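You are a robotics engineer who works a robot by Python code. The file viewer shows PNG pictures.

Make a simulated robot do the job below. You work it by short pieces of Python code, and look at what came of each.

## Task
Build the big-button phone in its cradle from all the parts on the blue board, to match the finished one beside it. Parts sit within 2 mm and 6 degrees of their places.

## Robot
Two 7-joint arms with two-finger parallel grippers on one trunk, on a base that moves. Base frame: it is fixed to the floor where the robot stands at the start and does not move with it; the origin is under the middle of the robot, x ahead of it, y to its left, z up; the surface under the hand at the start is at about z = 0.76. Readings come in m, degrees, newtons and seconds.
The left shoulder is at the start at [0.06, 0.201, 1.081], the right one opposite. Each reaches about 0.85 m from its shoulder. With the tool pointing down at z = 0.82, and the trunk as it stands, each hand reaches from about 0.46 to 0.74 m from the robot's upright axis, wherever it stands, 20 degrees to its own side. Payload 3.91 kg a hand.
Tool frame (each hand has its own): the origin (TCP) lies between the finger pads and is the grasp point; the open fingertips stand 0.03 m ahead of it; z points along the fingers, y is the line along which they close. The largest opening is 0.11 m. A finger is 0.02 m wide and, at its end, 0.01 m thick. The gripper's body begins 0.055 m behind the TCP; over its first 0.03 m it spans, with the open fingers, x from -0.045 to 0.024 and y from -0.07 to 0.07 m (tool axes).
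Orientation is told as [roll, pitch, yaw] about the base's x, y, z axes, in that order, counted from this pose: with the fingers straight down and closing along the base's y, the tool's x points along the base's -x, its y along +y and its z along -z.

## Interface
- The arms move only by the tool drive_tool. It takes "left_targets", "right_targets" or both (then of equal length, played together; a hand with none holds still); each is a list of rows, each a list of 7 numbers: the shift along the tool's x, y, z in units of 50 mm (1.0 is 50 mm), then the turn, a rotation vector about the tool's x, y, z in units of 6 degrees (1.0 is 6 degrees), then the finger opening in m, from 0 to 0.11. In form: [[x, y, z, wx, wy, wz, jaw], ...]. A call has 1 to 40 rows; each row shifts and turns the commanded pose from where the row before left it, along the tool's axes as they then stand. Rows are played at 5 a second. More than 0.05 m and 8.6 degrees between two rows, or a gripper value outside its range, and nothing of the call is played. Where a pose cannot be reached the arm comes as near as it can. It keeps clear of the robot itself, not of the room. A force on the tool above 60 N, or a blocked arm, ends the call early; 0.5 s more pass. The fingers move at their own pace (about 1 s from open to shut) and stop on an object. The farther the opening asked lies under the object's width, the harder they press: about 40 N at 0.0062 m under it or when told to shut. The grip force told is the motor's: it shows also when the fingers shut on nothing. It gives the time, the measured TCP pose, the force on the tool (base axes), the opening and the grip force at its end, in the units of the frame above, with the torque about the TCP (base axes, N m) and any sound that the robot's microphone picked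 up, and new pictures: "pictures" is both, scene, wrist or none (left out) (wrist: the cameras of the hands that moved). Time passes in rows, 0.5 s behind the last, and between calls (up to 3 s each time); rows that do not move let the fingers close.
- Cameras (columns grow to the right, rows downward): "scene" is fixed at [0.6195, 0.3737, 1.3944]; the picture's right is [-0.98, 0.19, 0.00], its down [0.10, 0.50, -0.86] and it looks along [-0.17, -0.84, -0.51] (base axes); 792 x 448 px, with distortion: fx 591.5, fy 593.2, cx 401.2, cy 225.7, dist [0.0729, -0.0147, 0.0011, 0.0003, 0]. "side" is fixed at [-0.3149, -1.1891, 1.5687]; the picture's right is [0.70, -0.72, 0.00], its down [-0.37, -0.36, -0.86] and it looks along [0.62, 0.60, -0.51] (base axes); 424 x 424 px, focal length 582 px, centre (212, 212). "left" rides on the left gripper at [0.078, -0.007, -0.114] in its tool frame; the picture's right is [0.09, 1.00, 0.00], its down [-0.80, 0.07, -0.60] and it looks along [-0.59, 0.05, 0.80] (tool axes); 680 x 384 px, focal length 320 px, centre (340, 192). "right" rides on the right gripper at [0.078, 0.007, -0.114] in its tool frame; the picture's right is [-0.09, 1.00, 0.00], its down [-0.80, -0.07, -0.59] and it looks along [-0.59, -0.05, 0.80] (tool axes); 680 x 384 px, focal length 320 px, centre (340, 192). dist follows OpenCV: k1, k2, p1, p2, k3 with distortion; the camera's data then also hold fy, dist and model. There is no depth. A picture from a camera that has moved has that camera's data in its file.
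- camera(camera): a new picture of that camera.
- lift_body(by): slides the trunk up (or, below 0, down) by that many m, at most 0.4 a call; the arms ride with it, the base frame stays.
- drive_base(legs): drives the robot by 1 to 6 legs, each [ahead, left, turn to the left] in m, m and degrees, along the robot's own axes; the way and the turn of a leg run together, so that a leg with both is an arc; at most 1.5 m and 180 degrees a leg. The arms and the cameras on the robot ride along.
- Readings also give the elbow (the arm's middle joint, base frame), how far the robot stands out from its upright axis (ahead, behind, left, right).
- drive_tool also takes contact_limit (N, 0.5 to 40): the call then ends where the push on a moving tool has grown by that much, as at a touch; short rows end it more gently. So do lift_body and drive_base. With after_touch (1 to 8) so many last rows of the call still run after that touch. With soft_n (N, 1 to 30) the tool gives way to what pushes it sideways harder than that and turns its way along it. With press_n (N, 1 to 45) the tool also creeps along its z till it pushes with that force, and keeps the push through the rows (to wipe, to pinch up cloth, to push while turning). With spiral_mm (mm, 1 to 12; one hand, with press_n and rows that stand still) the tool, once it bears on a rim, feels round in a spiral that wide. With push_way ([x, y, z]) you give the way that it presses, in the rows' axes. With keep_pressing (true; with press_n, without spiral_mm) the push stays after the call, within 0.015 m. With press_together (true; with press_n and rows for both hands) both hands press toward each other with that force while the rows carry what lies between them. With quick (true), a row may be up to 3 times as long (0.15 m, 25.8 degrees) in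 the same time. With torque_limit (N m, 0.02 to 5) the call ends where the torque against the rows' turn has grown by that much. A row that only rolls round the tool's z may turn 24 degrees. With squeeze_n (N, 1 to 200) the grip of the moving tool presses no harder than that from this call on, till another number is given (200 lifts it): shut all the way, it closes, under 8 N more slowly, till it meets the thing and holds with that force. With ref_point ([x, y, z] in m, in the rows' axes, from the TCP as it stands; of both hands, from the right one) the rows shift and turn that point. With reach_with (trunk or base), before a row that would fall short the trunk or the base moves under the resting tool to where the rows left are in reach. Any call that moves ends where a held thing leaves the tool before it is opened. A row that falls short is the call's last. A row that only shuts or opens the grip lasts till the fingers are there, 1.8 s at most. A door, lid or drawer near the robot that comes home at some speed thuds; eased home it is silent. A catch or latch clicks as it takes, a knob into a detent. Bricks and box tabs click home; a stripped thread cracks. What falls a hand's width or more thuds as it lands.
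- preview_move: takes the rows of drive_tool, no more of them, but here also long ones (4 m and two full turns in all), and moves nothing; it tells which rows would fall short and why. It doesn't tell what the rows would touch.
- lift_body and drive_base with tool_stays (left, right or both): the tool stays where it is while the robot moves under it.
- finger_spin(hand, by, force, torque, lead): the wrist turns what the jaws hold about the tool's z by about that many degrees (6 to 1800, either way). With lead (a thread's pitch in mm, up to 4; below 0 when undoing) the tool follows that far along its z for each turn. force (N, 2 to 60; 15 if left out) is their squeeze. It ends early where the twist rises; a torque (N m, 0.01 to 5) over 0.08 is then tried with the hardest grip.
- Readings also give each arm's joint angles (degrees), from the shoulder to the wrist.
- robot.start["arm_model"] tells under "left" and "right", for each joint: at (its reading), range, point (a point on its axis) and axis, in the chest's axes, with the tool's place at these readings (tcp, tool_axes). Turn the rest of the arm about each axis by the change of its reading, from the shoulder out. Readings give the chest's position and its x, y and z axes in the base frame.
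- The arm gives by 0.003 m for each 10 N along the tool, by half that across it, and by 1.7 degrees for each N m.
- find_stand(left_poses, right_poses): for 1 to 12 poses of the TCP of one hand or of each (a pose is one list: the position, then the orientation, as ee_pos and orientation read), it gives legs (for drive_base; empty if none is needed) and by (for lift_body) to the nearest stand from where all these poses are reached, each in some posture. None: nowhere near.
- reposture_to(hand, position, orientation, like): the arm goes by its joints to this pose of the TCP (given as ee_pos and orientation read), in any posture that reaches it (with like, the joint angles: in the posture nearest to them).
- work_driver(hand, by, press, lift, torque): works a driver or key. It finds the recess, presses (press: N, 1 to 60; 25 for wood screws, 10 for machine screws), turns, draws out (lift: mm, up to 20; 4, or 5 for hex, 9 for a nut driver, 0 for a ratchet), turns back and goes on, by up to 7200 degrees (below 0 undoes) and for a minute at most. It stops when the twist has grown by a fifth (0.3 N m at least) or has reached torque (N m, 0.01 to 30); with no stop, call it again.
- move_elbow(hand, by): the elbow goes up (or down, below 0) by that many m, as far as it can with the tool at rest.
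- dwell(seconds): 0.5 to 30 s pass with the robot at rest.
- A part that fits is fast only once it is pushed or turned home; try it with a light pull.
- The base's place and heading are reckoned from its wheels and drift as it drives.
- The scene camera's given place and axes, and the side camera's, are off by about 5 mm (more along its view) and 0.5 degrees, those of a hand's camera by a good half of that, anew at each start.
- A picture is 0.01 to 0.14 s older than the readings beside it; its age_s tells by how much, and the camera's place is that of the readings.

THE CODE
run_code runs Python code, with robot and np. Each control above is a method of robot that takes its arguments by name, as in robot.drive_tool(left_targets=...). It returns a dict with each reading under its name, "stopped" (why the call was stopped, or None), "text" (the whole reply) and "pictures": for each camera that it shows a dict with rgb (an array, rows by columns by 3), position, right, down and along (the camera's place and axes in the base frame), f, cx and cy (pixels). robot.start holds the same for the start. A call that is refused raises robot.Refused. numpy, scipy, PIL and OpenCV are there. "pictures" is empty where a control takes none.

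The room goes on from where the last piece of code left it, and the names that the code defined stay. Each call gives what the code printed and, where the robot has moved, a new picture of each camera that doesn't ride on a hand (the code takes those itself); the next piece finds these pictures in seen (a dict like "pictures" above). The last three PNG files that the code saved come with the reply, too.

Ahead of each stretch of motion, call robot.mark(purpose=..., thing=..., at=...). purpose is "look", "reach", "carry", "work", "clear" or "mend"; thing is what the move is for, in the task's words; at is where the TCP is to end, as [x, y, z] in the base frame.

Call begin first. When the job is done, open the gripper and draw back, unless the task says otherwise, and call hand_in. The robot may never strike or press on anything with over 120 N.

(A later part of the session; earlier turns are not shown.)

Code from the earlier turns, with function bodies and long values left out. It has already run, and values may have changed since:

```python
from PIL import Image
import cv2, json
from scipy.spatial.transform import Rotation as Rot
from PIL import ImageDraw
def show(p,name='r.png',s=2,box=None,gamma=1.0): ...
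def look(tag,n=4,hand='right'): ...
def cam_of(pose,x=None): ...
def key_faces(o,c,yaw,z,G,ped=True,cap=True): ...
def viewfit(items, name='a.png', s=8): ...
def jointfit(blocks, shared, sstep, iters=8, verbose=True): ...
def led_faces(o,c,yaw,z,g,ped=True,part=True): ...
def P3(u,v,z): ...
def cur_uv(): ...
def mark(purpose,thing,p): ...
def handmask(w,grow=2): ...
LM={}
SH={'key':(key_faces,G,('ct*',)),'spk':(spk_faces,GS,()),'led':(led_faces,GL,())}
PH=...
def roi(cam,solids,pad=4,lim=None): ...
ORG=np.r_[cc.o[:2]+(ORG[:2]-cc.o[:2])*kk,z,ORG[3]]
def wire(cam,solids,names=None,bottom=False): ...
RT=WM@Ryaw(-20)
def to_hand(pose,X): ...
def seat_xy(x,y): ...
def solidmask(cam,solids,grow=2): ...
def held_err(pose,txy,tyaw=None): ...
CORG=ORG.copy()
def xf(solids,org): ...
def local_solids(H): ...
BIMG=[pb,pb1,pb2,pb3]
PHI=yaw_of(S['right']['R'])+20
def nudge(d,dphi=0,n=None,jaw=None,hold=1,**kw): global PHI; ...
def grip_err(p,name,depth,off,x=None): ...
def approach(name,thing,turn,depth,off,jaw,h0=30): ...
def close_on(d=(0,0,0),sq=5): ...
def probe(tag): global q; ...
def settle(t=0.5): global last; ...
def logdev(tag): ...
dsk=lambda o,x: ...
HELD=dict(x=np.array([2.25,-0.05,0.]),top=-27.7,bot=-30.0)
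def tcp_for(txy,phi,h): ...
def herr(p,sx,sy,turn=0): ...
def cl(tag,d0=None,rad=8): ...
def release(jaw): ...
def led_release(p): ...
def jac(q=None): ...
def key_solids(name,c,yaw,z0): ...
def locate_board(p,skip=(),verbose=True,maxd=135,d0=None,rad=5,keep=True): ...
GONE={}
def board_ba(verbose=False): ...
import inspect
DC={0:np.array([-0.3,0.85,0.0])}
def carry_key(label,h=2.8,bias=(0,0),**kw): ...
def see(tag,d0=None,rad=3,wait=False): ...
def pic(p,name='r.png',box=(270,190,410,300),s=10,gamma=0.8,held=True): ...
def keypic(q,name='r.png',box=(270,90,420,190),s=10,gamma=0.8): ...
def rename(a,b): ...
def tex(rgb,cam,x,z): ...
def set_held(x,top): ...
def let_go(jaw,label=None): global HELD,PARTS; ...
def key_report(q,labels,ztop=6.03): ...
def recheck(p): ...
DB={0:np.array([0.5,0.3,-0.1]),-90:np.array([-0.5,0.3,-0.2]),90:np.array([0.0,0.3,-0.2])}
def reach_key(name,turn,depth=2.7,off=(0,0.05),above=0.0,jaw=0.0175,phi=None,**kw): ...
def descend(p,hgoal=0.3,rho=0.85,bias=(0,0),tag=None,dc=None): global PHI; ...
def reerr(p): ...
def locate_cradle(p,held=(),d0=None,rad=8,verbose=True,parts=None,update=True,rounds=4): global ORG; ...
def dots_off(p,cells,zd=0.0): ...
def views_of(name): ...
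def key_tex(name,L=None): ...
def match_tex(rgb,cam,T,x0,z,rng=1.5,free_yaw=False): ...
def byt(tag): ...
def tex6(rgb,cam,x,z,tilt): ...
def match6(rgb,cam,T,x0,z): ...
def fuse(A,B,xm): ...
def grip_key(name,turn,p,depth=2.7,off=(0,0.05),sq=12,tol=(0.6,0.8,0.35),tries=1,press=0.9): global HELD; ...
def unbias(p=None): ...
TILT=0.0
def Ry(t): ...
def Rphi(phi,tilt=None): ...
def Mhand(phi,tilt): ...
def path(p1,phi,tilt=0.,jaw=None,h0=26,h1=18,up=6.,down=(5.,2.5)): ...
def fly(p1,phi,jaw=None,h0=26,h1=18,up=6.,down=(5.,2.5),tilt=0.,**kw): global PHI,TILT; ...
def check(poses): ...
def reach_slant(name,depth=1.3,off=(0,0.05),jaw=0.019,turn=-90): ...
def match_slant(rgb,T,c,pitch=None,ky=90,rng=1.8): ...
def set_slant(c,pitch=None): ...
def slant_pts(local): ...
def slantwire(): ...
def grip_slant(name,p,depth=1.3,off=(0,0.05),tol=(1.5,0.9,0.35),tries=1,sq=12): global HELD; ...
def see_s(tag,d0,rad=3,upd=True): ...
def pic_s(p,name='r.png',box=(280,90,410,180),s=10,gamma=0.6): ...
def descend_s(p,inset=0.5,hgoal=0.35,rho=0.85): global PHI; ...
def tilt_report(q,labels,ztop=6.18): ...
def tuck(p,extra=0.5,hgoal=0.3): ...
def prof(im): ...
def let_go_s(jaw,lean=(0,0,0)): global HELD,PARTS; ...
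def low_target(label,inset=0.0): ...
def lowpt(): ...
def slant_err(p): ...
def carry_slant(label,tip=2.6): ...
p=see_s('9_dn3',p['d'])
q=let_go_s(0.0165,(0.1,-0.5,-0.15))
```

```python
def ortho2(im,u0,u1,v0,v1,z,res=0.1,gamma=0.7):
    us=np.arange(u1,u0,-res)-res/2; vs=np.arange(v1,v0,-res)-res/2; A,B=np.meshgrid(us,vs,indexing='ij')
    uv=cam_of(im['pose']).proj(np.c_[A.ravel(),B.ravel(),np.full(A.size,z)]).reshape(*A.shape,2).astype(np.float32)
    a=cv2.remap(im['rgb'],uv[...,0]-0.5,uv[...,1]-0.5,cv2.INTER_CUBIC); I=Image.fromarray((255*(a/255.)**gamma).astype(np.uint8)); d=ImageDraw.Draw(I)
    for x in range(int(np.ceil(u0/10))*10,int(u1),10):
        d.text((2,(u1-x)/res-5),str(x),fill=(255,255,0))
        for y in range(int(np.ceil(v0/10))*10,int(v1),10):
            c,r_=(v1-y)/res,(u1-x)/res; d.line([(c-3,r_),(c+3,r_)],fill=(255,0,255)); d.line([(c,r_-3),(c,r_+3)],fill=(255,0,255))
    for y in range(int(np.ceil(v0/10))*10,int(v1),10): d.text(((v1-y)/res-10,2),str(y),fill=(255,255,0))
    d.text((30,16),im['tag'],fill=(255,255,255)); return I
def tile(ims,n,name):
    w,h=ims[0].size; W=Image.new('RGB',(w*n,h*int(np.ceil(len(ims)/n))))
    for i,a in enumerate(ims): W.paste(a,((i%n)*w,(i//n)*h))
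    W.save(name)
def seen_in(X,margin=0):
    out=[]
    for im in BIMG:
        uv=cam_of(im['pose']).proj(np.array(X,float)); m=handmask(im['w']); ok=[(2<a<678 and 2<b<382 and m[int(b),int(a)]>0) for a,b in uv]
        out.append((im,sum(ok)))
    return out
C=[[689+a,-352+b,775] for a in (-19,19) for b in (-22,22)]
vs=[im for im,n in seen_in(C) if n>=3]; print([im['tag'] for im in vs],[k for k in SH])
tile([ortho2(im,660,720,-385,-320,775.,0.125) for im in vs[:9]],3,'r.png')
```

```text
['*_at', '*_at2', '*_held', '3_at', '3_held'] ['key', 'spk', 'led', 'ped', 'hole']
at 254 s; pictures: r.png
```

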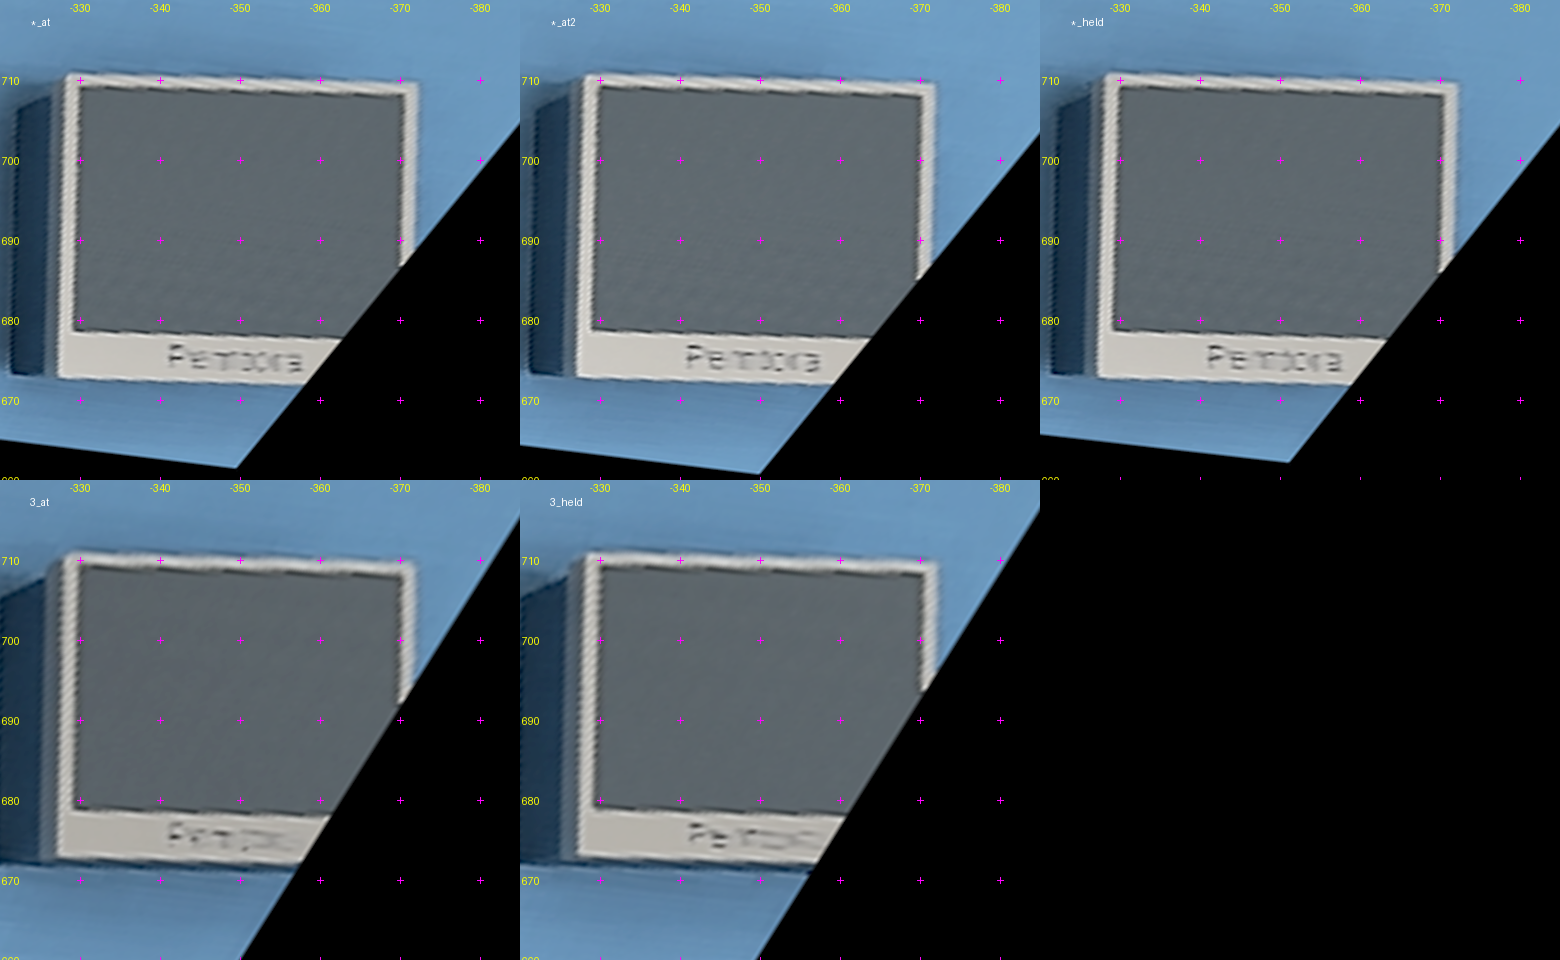

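```python
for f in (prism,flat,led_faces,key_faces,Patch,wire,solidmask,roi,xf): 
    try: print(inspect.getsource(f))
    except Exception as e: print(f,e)
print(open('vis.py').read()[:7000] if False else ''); print([ (im['tag'],n) for im,n in seen_in(C) if n>0])
```

```text
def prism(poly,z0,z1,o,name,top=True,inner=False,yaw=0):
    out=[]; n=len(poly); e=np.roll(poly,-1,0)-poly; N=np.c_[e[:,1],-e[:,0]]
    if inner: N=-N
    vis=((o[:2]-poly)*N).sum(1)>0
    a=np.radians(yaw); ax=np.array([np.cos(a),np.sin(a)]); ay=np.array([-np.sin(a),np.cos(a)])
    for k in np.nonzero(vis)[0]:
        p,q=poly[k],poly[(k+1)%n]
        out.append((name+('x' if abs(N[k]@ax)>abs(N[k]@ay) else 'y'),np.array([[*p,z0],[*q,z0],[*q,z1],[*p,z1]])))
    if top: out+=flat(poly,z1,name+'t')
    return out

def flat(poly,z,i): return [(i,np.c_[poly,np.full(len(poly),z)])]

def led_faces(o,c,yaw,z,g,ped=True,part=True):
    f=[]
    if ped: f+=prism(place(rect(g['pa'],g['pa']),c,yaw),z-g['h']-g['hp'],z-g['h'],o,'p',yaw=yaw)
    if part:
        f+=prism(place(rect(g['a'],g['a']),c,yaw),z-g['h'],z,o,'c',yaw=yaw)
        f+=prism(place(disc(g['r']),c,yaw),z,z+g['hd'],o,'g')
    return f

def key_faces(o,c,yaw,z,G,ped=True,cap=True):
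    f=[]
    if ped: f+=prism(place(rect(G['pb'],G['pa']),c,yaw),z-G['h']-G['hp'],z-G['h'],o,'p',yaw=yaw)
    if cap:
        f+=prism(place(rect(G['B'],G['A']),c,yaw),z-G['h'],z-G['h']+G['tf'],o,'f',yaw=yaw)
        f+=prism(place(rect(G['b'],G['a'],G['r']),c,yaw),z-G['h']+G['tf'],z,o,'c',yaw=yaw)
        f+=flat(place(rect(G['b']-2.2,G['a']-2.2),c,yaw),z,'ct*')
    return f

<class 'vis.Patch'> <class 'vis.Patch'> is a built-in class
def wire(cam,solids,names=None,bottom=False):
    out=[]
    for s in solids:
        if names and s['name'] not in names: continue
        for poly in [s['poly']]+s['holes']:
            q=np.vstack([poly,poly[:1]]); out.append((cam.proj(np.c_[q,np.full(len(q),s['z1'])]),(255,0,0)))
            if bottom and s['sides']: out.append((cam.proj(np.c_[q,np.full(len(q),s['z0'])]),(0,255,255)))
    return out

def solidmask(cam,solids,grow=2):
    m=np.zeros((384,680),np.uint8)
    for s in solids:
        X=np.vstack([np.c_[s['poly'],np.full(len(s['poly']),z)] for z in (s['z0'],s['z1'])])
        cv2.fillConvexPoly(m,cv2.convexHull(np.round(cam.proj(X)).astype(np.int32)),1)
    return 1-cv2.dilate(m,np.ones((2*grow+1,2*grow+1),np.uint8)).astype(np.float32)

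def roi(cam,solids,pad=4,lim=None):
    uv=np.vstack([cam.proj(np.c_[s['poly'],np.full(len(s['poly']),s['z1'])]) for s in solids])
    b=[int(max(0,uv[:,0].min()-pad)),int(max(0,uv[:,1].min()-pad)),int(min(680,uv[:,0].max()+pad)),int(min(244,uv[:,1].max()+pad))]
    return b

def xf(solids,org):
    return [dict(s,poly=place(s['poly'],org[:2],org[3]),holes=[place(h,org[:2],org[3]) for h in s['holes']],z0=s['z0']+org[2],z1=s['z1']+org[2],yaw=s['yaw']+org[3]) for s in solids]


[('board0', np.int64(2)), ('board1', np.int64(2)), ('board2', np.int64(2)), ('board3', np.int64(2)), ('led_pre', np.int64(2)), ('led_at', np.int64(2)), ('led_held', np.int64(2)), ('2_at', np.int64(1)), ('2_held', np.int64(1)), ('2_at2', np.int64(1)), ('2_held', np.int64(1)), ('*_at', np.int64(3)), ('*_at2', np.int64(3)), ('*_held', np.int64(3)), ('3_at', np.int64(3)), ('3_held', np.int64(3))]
at 254 s; pictures: none, as the robot has not moved
```

```python
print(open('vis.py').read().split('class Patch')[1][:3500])
GD=dict(a=44.0,b=38.0,h=3.1,sa=40.6,sb=30.4,so=2.2,pa=41.0,pb=35.0,hp=6.9)
def dsp_faces(o,c,yaw,z,g,ped=True,**k):
    f=[]; c=np.array(c[:2])
    if ped: f+=prism(place(rect(g['pb'],g['pa']),c,yaw),z-g['h']-g['hp'],z-g['h'],o,'p',yaw=yaw)
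    f+=prism(place(rect(g['b'],g['a']),c,yaw),z-g['h'],z,o,'c',yaw=yaw)
    f+=flat(place(rect(g['sb'],g['sa'])+[g['so'],0],c,yaw),z,'s')
    f+=flat(place(rect(g['sb']-4,g['sa']-4)+[g['so'],0],c,yaw),z,'s*')
    f+=flat(place(rect(4.2,22)+[-16,0],c,yaw),z,'ct*')
    return f
ks=['a','b','h','sa','sb','so','pa','pb']; s0=np.array([691.3,-349.8,-1.5,775.0]+[GD[k] for k in ks]); blocks=[]
for tag in ['board0','board1','board2','led_pre','led_at','*_at','*_held','3_at','3_held']:
    im=[i for i in BIMG if i['tag']==tag][0]
    fn=lambda x,s,im=im:(cam_of(im['pose']),dsp_faces(cam_of(im['pose']).o,s[:2]+0.1*np.tanh(x),s[2],s[3],dict(GD,**dict(zip(ks,s[4:])))))
    b=dict(x=np.zeros(2),step=np.array([0.5,0.5]),fn=fn); b['patch']=Patch(im['rgb'],*fn(b['x'],s0),pad=4,ign=('s*','ct*'),mask=handmask(im['w'])); blocks.append(b)
sD=jointfit(blocks,s0,0.2,iters=7); print(dict(zip(ks,sD[4:].round(2))))
viewfit([(b['patch'],*b['fn'](b['x'],sD)) for b in [blocks[0],blocks[2],blocks[5],blocks[7]]],'r.png',s=3)
```

```text
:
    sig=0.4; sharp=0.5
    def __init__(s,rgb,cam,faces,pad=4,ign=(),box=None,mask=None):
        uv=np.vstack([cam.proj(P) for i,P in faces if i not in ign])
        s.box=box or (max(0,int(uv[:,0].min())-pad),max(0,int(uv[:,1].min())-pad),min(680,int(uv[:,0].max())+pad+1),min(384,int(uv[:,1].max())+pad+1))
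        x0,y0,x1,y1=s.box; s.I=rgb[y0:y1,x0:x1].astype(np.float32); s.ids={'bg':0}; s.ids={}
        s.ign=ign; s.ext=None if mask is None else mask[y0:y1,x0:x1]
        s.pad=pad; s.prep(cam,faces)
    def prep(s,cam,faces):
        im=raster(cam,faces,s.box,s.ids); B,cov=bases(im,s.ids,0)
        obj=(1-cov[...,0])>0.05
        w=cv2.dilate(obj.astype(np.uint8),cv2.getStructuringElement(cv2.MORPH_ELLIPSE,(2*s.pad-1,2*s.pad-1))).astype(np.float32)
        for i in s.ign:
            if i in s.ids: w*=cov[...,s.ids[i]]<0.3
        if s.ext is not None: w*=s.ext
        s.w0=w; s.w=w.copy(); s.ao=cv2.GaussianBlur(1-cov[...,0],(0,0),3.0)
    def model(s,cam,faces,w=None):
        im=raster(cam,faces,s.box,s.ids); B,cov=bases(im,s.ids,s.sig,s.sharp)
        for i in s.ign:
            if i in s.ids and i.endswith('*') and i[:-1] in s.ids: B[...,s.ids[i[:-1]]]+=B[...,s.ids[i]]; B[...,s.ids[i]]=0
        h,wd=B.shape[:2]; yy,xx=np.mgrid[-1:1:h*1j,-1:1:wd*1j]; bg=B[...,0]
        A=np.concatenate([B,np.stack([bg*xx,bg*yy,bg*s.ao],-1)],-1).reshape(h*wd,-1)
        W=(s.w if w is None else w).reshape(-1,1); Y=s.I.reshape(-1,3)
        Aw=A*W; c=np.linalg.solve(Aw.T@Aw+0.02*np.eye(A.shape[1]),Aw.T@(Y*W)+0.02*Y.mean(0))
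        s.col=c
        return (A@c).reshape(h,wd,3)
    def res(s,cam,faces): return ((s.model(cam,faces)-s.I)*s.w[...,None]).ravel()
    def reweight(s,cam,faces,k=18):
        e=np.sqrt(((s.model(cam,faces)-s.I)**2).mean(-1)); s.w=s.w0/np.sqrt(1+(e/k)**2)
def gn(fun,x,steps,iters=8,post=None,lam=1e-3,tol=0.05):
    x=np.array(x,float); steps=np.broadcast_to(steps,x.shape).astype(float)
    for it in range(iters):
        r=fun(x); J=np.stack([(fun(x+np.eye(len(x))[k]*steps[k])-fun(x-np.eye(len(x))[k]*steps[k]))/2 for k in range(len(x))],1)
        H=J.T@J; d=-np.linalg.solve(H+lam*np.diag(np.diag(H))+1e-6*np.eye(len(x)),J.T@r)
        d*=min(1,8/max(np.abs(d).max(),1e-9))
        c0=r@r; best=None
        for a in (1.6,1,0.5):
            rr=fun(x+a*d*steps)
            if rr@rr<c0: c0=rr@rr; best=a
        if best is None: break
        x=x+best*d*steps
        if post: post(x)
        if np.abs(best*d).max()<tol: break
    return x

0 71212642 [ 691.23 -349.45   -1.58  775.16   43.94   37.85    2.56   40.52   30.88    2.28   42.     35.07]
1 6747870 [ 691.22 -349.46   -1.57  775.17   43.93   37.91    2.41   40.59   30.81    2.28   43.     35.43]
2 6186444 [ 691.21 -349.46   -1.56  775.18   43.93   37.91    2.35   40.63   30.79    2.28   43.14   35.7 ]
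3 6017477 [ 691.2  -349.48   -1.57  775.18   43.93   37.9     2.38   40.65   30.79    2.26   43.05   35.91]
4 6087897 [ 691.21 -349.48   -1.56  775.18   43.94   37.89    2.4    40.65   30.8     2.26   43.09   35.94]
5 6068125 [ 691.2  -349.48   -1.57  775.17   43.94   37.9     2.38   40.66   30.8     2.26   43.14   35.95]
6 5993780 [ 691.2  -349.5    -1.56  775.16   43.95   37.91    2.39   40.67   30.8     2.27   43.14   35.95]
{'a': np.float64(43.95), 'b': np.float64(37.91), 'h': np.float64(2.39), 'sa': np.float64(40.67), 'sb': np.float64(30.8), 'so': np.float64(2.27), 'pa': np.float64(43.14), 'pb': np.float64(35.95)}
at 254 s; pictures: r.png
```

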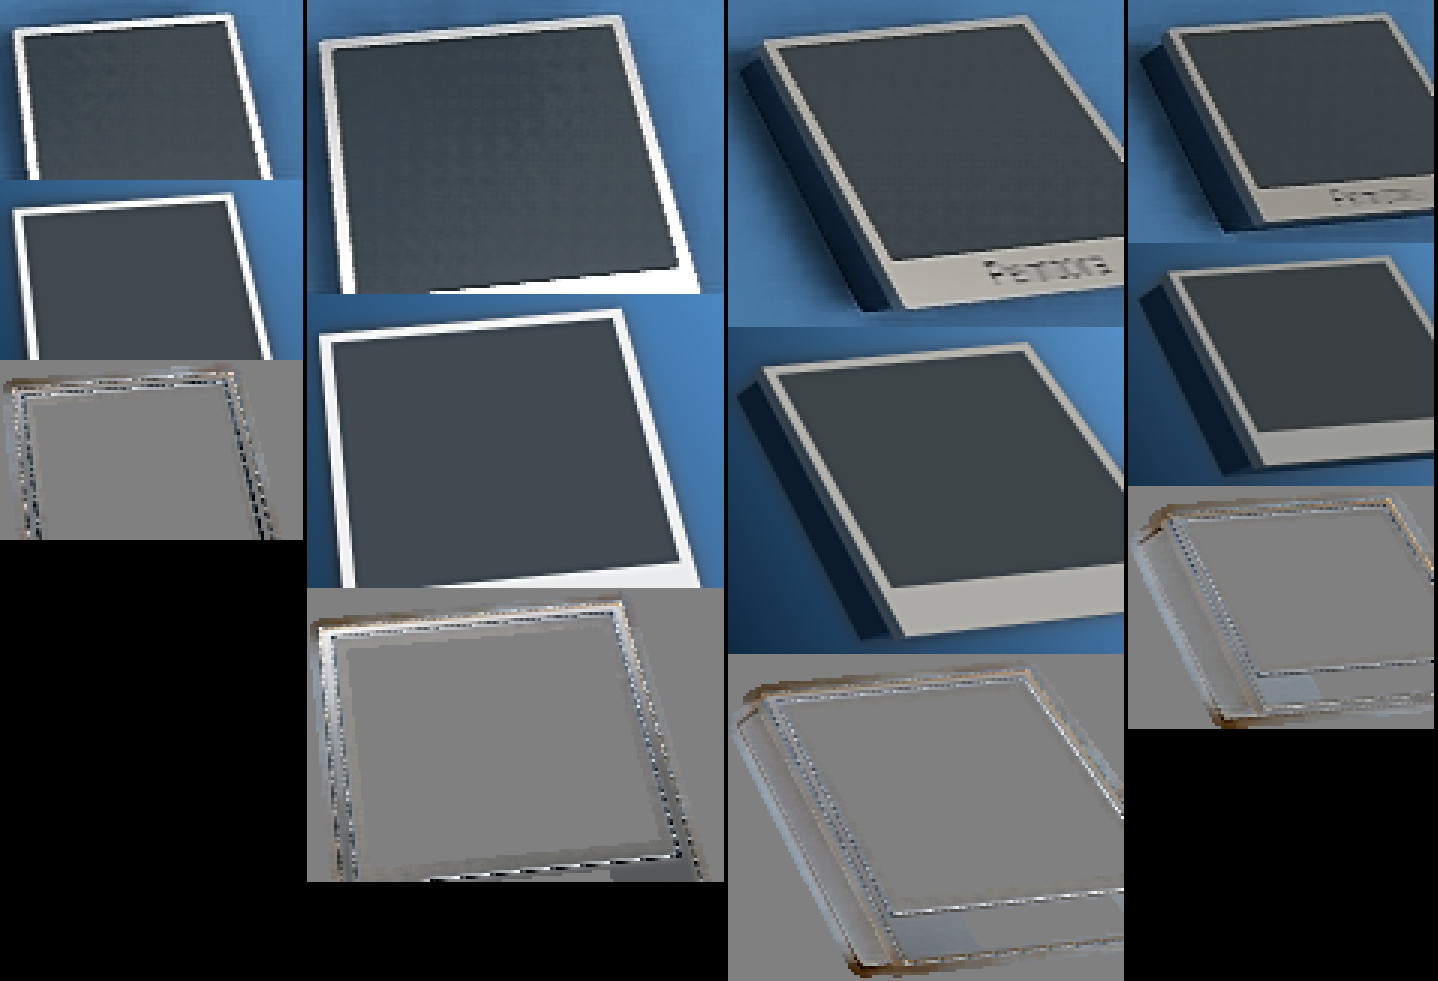

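```python
GD.update(dict(zip(ks,sD[4:]))); SH['dsp']=(dsp_faces,GD,('s*','ct*'))
LM['display']=dict(kind='dsp',x=sD[:3].copy(),z=float(sD[3]),n=1); LM['p9']['n']=1
def fit_hand(im,faces,x0,ign,iters=6,free=(0,1,2,3)):
    # x,y,z,yaw,roll,pitch of a part in the hand frame; faces(o) in its own frame
    x0=np.array(x0,float); free=list(free); st=np.array([0.15,0.15,0.25,0.2,0.4,0.4])
    def fn(v,s=None):
        x=x0.copy(); x[free]=v; R=Rot.from_euler('ZXY',x[3:6],degrees=True).as_matrix()
        cam=cam_of((-R.T@x[:3],R.T@RT)); return cam,faces(cam.o)
    b=dict(x=x0[free].copy(),step=st[free],fn=fn); b['patch']=Patch(im['rgb'],*fn(b['x']),pad=4,ign=ign,mask=handmask(im['w'],1))
    jointfit([b],[],[],iters=iters,verbose=False); x=x0.copy(); x[free]=b['x']; return x,(b['patch'],*fn(b['x']))
DEPD=2.4; L=LM['display']; phi=L['x'][2]; tgt=np.r_[L['x'][:2],L['z']-DEPD+30]; DB[0]=np.array([0.0,1.9,1.8])
mark('reach','display on the blue board',P3(*tgt))
fly(tgt-DB[0],phi,0.053,tilt=0.)
p=look('display_at'); locate_board(p,d0=DB[0]); print(list(p['obs']))
A=to_hand(p['pose'],[*L['x'][:2],L['z']]); print('map',A.round(2))
x,it=fit_hand(p,lambda o:dsp_faces(o,[0,0],0,0,GD),np.r_[A,0,0,0],('s*','ct*')); print('direct',x.round(2))
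viewfit([it],'r2.png',s=4); show(p,'r.png',s=2,box=(0,0,680,300))
```

```text
t 257.9 pos [ 0.5305 -0.5641  0.8037] err mm [1.2 2.5 2.7] ori [0.2, 0.2, -21.7] F [0.6, -0.6, -1.4] w 0.0536 g 0.1 | stop: None ["right joints allow a turn about the tool's z of: [230.0, -170.0]"]
display_at true [ 691.99 -348.52  803.3 ] dev [ 0.79  2.88  2.34 -0.06 -0.04 -0.02] n 8 rms 0.09  
['h02', 'h30', 'h32', 'h11', 'p4', 'p*', 'pCALL', 'display']
map [ -0.62  -0.95 -28.15]
direct [ -0.74  -0.95 -27.83   0.13   0.     0.  ]
at 258 s; pictures: scene, side, r2.png, r.png
```

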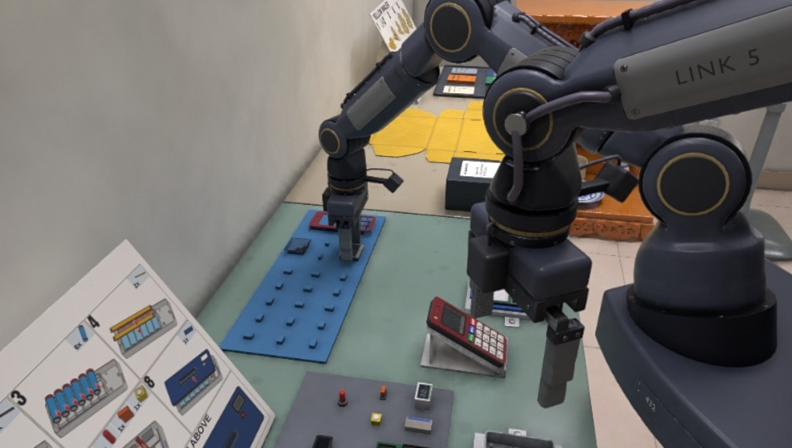

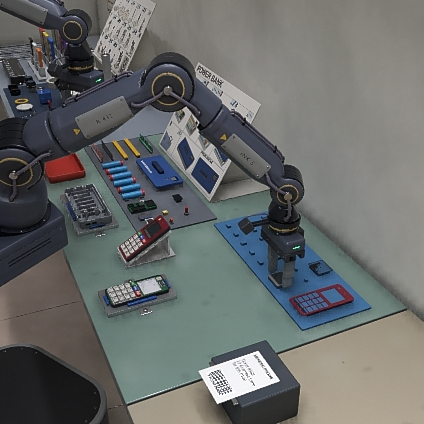

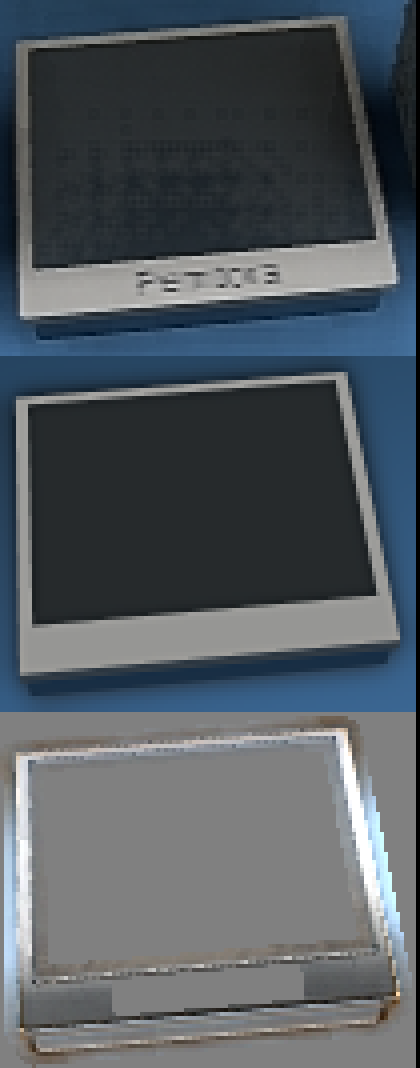

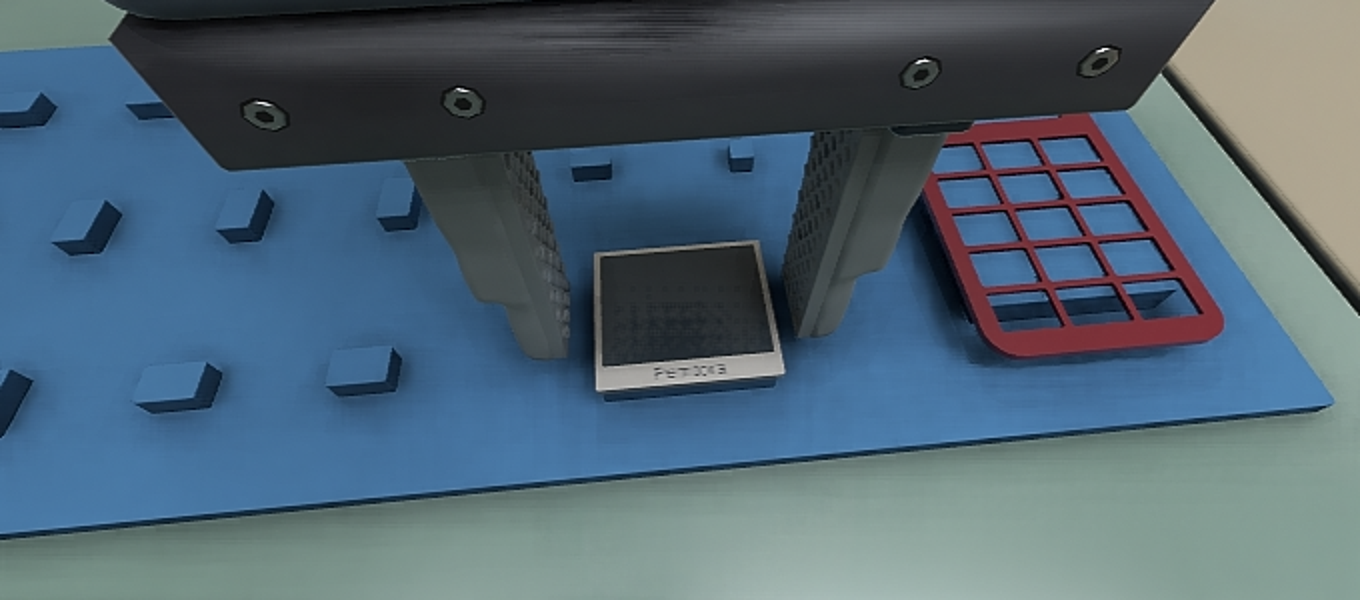

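```python
close_on((0,-0.45,-0.35),sq=14)
q=look('display_held'); locate_board(q,skip=('display',),d0=p['d'],rad=2); B=to_hand(q['pose'],[*L['x'][:2],L['z']]); print('map',B.round(2))
DF=lambda o:dsp_faces(o,[0,0],0,0,GD,ped=False)
x,it=fit_hand(q,DF,[B[0],0,B[2],0,0,0],('s*','ct*')); print('direct',x.round(2))
x2,it2=fit_hand(q,DF,x,('s*','ct*'),free=range(6)); print('6dof',x2.round(2))
xa,_=fit_hand(p,DF,np.r_[A,0,0,0],('s*','ct*'),free=range(6)); print('before 6dof',xa.round(2))
viewfit([it],'r2.png',s=4); show(q,'r.png',s=6,box=(240,80,440,200),gamma=0.7)
```

```text
t 259.7 pos [ 0.5288 -0.565   0.8037] err mm [-0.4  2.   3.1] ori [0.0, 0.0, -21.7] F [0.4, 0.1, 0.5] w 0.0433 g 11.0 | stop: None ["right joints allow a turn about the tool's z of: [230.0, -170.0]"]
display_held true [ 691.48 -349.16  802.21] dev [ 0.27  2.69  1.6   0.   -0.05 -0.04] n 9 rms 0.11  
map [ -0.21  -0.26 -27.05]
direct [ -0.22   0.1  -26.54   0.05   0.     0.  ]
6dof [ -0.5    0.1  -25.97  -0.1   -0.39   0.73]
before 6dof [ -0.69  -0.96 -27.95   0.22   0.31  -0.17]
at 260 s; pictures: scene, side, r2.png, r.png
```

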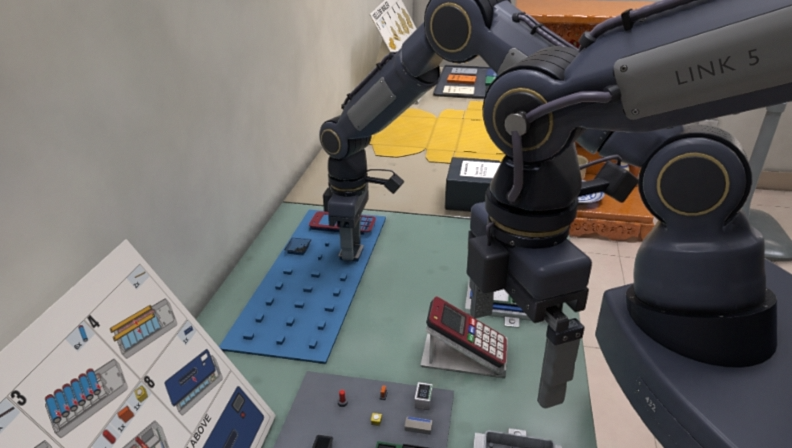

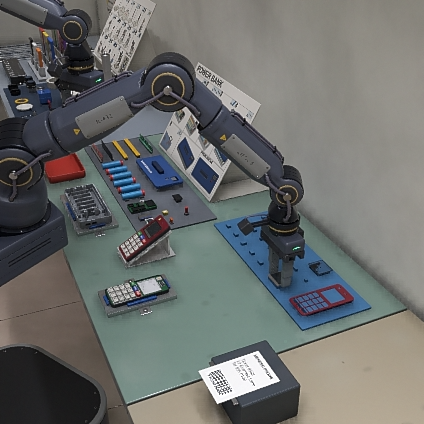

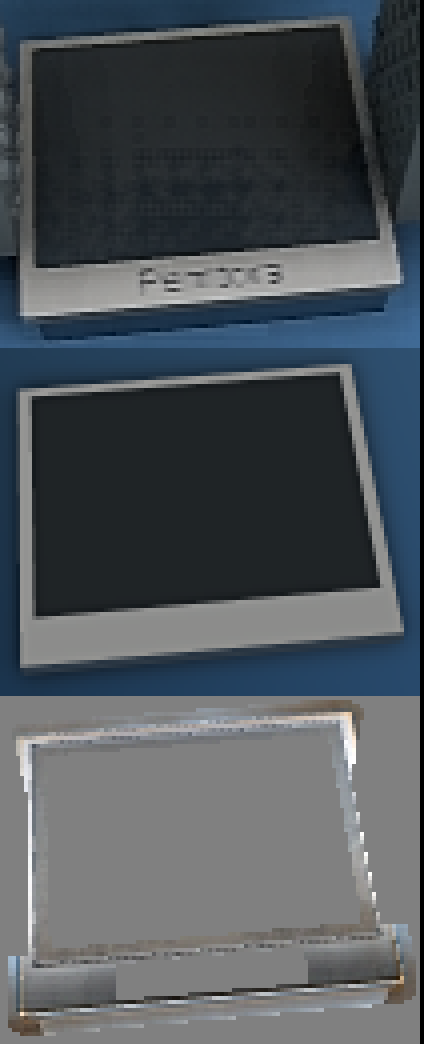

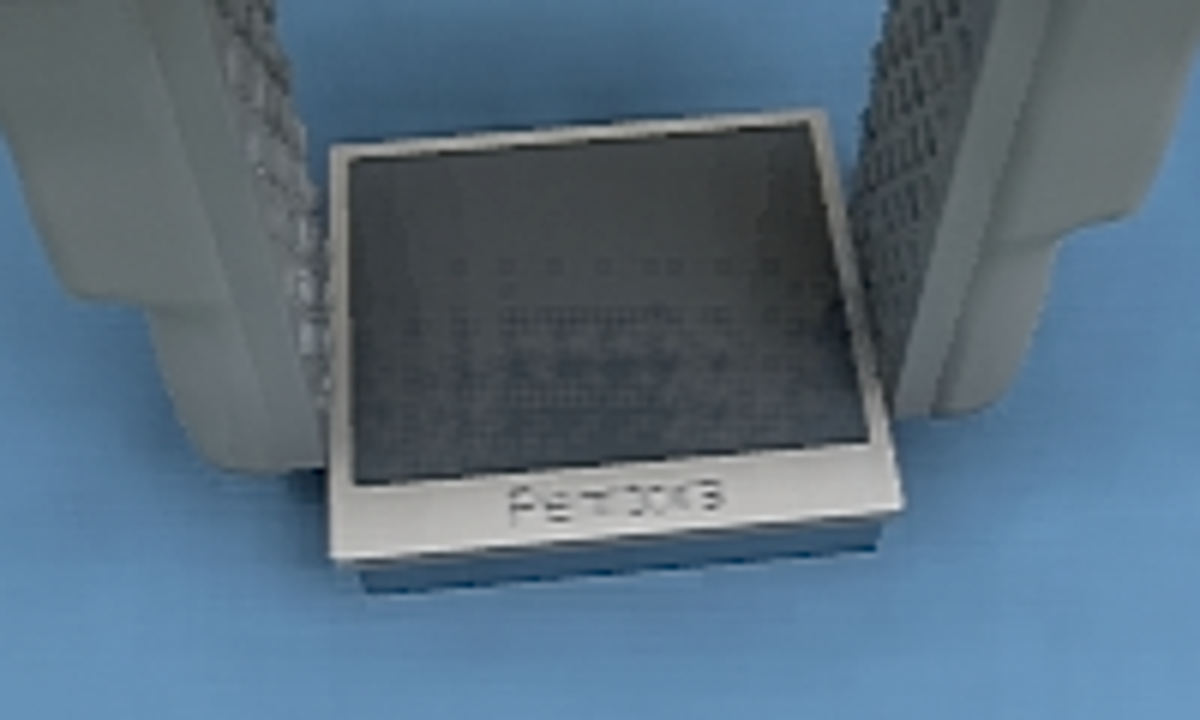

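```python
print(PH); print(ORG, CORG); print(DB,DC); print(cur_uv(),PHI,TILT); print({k:v for k,v in HELD.items() if k!='solids'})
```

```text
{'pu': np.float64(12.499999999999998), 'pv': np.float64(17.48770606185449), 'tw': np.float64(0.632343682044308), 'hw': np.float64(1.3355818039348133), 'rd': np.float64(2.5912638265633428), 'cx': np.float64(28.220320602600076), 'L': np.float64(129.7412588473587), 'Wd': np.float64(59.57449266957847), 'rs': np.float64(8.023275731990239), 'ts': np.float64(1.5169209210818022), 'zr': np.float64(2.5889278736762558), 'dx': np.float64(56.212996632456736), 'dy': np.float64(0.0), 'dL': np.float64(40.217833634526315), 'dW': np.float64(46.34963593689697), 'sw': np.float64(0.8768301059731046), 'hs': np.float64(1.7949629399384854), 'zf': np.float64(0.33859173356892536), 'kx': np.float64(84.2496774285551), 'ky': -4.05, 'kL': np.float64(8.561747926117768), 'kW': np.float64(16.336855793302462), 'lx': np.float64(84.26162921695317), 'ly': np.float64(16.028383427423027), 'lL': np.float64(11.271303536617113), 'zp': np.float64(-7.033114606206211), 'pL': np.float64(152.40867009458216), 'pW': np.float64(83.43015152188384), 'zt': np.float64(-15.459321542581076), 'zbar': np.float64(-2.815853689865173), 'bw': np.float64(5.855794579222066), 'bL': np.float64(64.4261170595691), 'bW': np.float64(29.409097588383826), 'bg': np.float64(0.5373112663813374), 'ty': np.float64(53.898513949292216), 'zbo': np.float64(-12.624397269520493), 'rb': np.float64(4.715222441721115), 'tL': np.float64(22.73706160160842), 'tW': np.float64(21.426398770810504)}
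[ 360.96154169 -255.31122884  777.68437253   -0.62625417] [ 360.62818561 -254.70177164  777.68437253   -1.18      ]
{0: array([0. , 1.9, 1.8]), -90: array([-0.7,  0.9,  1.7]), 90: array([0.2, 1.2, 1.1])} {0: array([0.45, 1.9 , 0.2 ]), -90: array([-1.5,  2.3,  2.1]), 90: array([-0.4,  2. ,  1.2])}
[ 691.20441544 -351.84501664  800.60895439] -1.5588416795678428 0.0
{'label': None, 'x': array([0., 0., 0.]), 'bot': -30, 'turn': -90}
at 260 s; pictures: none, as the robot has not moved
```

```python
from PIL import Image
Image.fromarray(np.clip(q['rgb'],0,255).astype(np.uint8)).resize((1700,960),Image.LANCZOS).save('a.png')
```

```text
at 260 s; pictures: a.png
```

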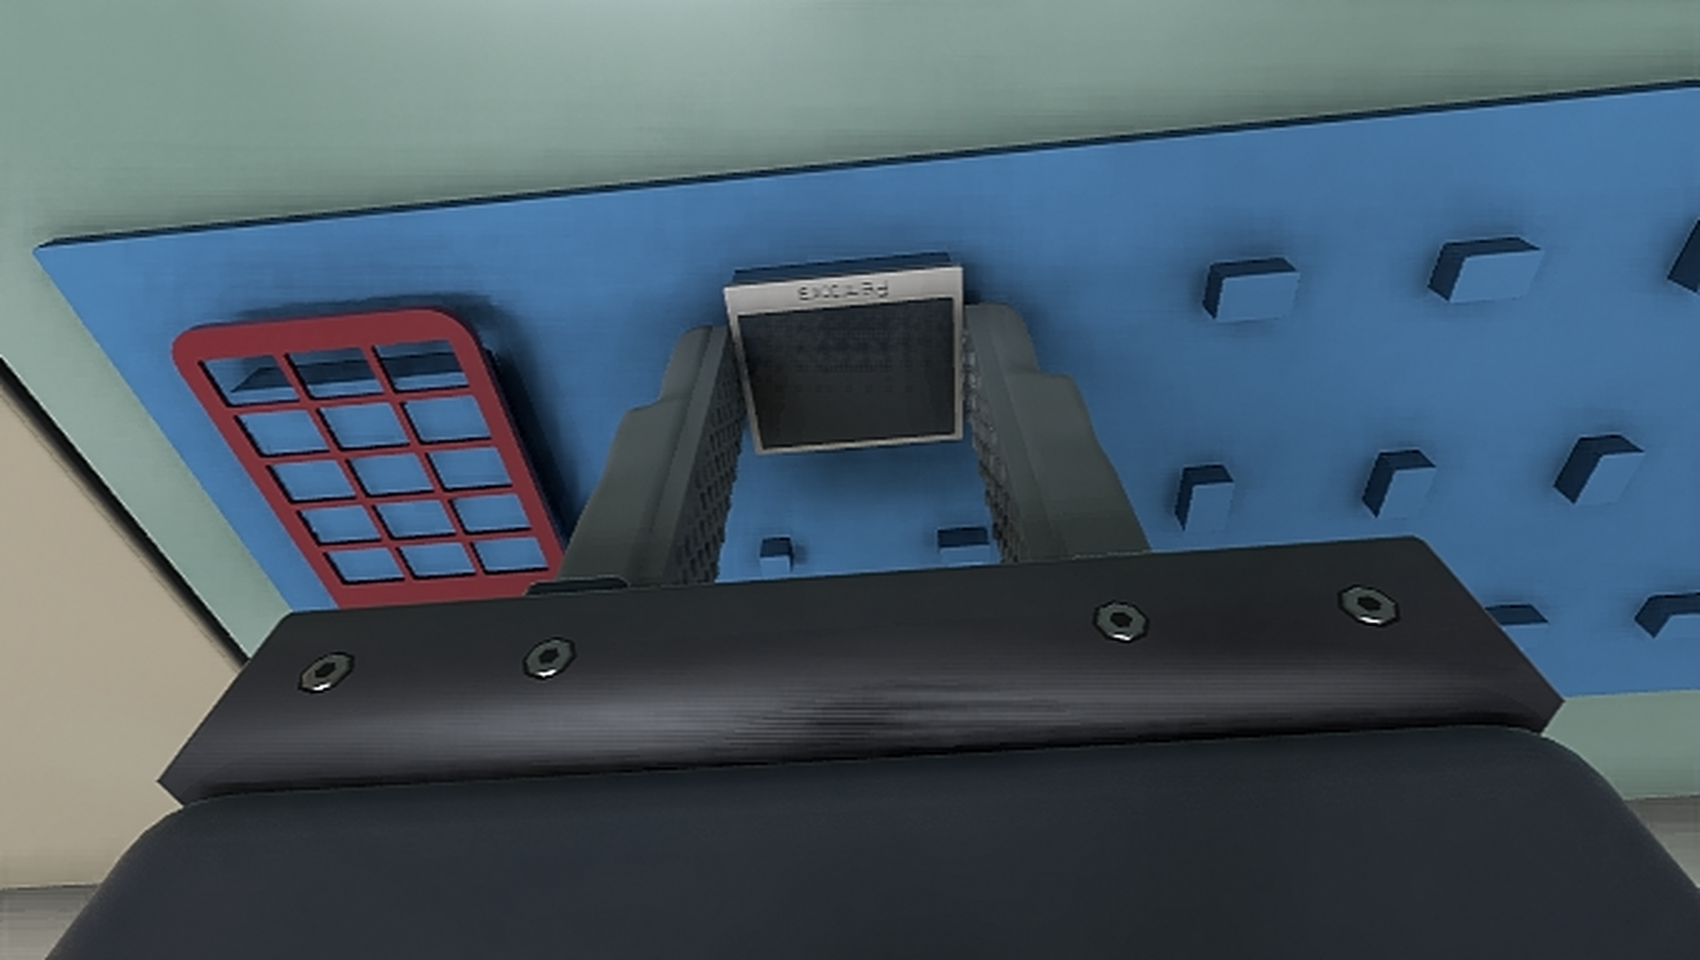

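```python
x,it=fit_hand(q,DF,[-0.2,0.1,-26.8,0,0,0],('s*','ct*')); print(x.round(2))
x2,it2=fit_hand(q,DF,[-0.2,0.1,-27.0,0,0,0],('s*','ct*'),free=(0,1,3)); print(x2.round(2))
x3,it3=fit_hand(q,DF,[-0.2,0.1,-26.8,0,0,0],('s*','ct*'),free=(0,1,2,3,4,5)); print(x3.round(2))
viewfit([it,it2],'a.png',s=5)
print([ (s['name'],round(s['z0'],2),round(s['z1'],2)) for s in local_solids(PH)[1]])
```

```text
(poly, z0, z1, name, holes=(), yaw=0, sides=True)
[ -0.13   0.13 -26.68   0.13   0.     0.  ]
[  0.02   0.13 -27.     0.1    0.     0.  ]
[ -0.71   0.08 -25.61   0.07  -0.02   0.89]
[('sh', np.float64(-7.03), np.float64(2.59)), ('pcb', np.float64(0.0), np.float64(0.0)), ('dot0', np.float64(0.0), np.float64(0.1)), ('dot1', np.float64(0.0), np.float64(0.1)), ('dot0', np.float64(0.0), np.float64(0.1)), ('dot2', np.float64(0.0), np.float64(0.1)), ('dot3', np.float64(0.0), np.float64(0.1)), ('dot2', np.float64(0.0), np.float64(0.1)), ('dot0', np.float64(0.0), np.float64(0.1)), ('dot1', np.float64(0.0), np.float64(0.1)), ('dot0', np.float64(0.0), np.float64(0.1)), ('dot2', np.float64(0.0), np.float64(0.1)), ('dot3', np.float64(0.0), np.float64(0.1)), ('dot2', np.float64(0.0), np.float64(0.1)), ('dot0', np.float64(0.0), np.float64(0.1)), ('dot1', np.float64(0.0), np.float64(0.1)), ('dot0', np.float64(0.0), np.float64(0.1)), ('grid', np.float64(0.0), np.float64(1.34)), ('floor', np.float64(0.0), np.float64(0.34)), ('seat', np.float64(0.0), np.float64(1.79)), ('floor', np.float64(0.0), np.float64(0.34)), ('seat', np.float64(0.0), np.float64(1.79)), ('floor', np.float64(0.0), np.float64(0.34)), ('seat', np.float64(0.0), np.float64(1.79))]
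at 260 s; pictures: a.png
```

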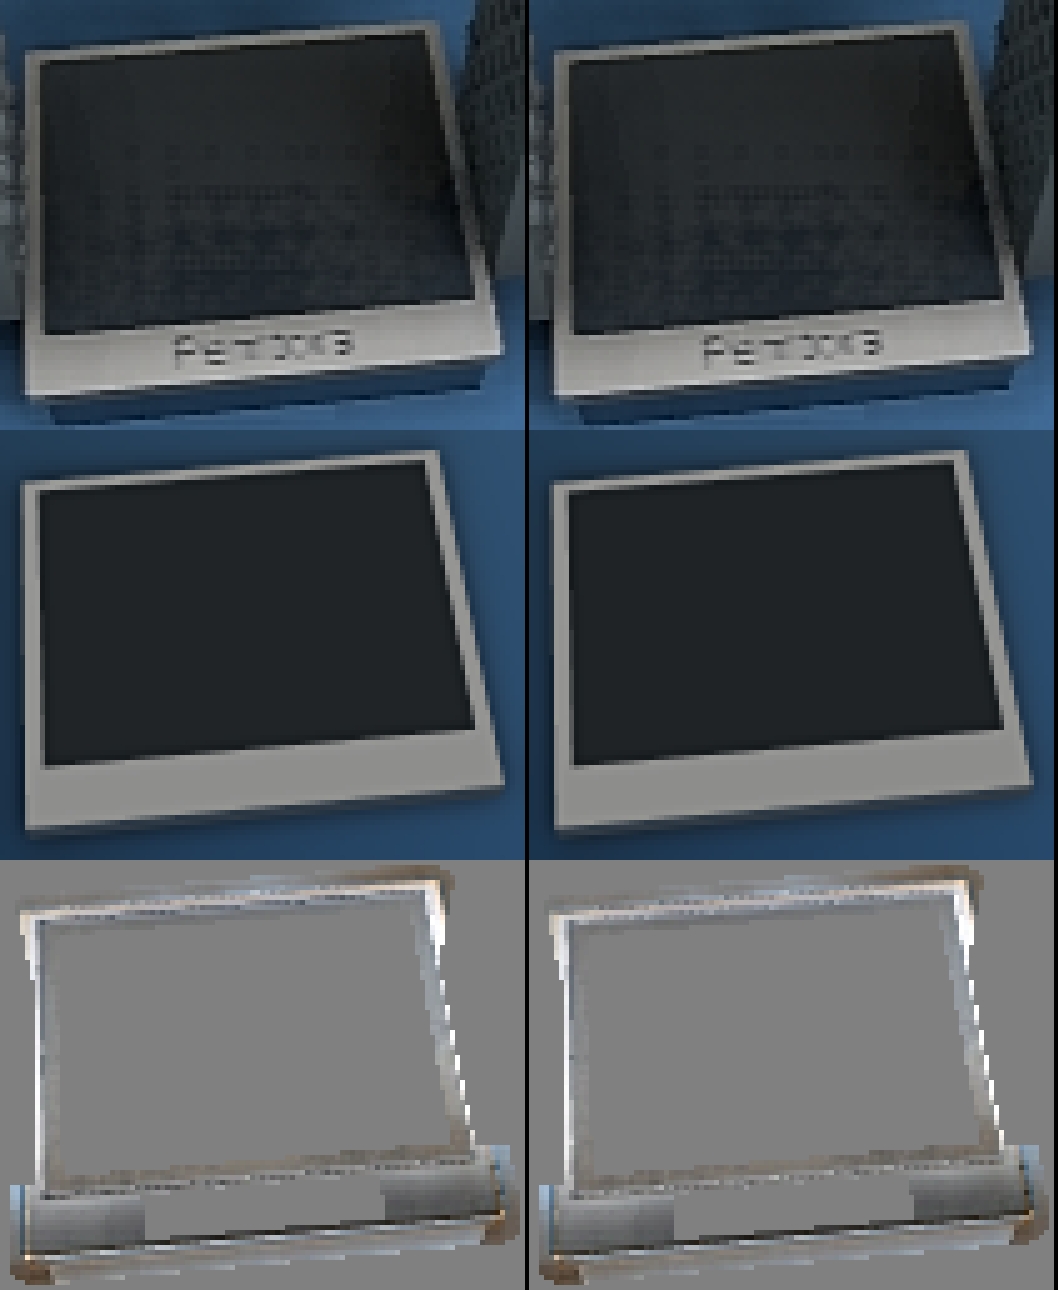

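```python
hx=np.array([-0.05,0.12,0.1]); top=-26.85
HELD=dict(label='display',turn=0,x=hx,top=top,bot=top-3.25,solids=[solid(place(rect(GD['b'],GD['a']),hx[:2],hx[2]),top-3.25,top,'dsp')])
GONE['display']=LM.pop('display')
DC[0]=np.array([0.4,2.7,2.0])
phi=ORG[3]-hx[2]; tgt=tcp_for(seat_xy(PH['dx'],0),phi,6.0)-DC[0]
mark('carry','display',P3(*(tcp_for(seat_xy(PH['dx'],0),phi,1.5))))
r=fly(tgt,phi)
def seeD(tag,d0=None,rad=3):
    p=see(tag,d0,rad)
    x,it=fit_hand(p,DF,np.r_[HELD['x'][:2],HELD['top'],HELD['x'][2],0,0],('s*','ct*')); p['inhand']=x
    p['err']=held_err(p['pose'],seat_xy(PH['dx'],0),ORG[3]); print('   in hand',x.round(2),'to go (u,v), height, dyaw',p['err'].round(2),'TCP above ORG %.2f'%(p['pose'][0][2]-ORG[2]))
    return p
p=seeD('display_hov',DC[0],rad=8)
pic(p,'a.png',box=(240,60,440,220),s=8)
```

```text
t 262.6 pos [ 0.3006 -0.383   0.8147] err mm [-2.6  2.7  2.9] ori [-0.1, -0.2, -20.7] F [-0.6, -0.5, 1.0] w 0.0433 g 11.3 | stop: None ["right joints allow a turn about the tool's z of: [280.0, -210.0]"]
display_hov true [ 415.68 -256.23  813.82] dev [-1.14  2.52  2.04  0.04 -0.19 -0.01] phone [ 0.31 -0.45  0.74] ncc 0.66 cost 0.72 1
   in hand [ -0.26   0.09 -26.46   0.04   0.     0.  ] to go (u,v), height, dyaw [1.38 0.62 6.04 0.14] TCP above ORG 36.14
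at 263 s; pictures: scene, side, a.png
```

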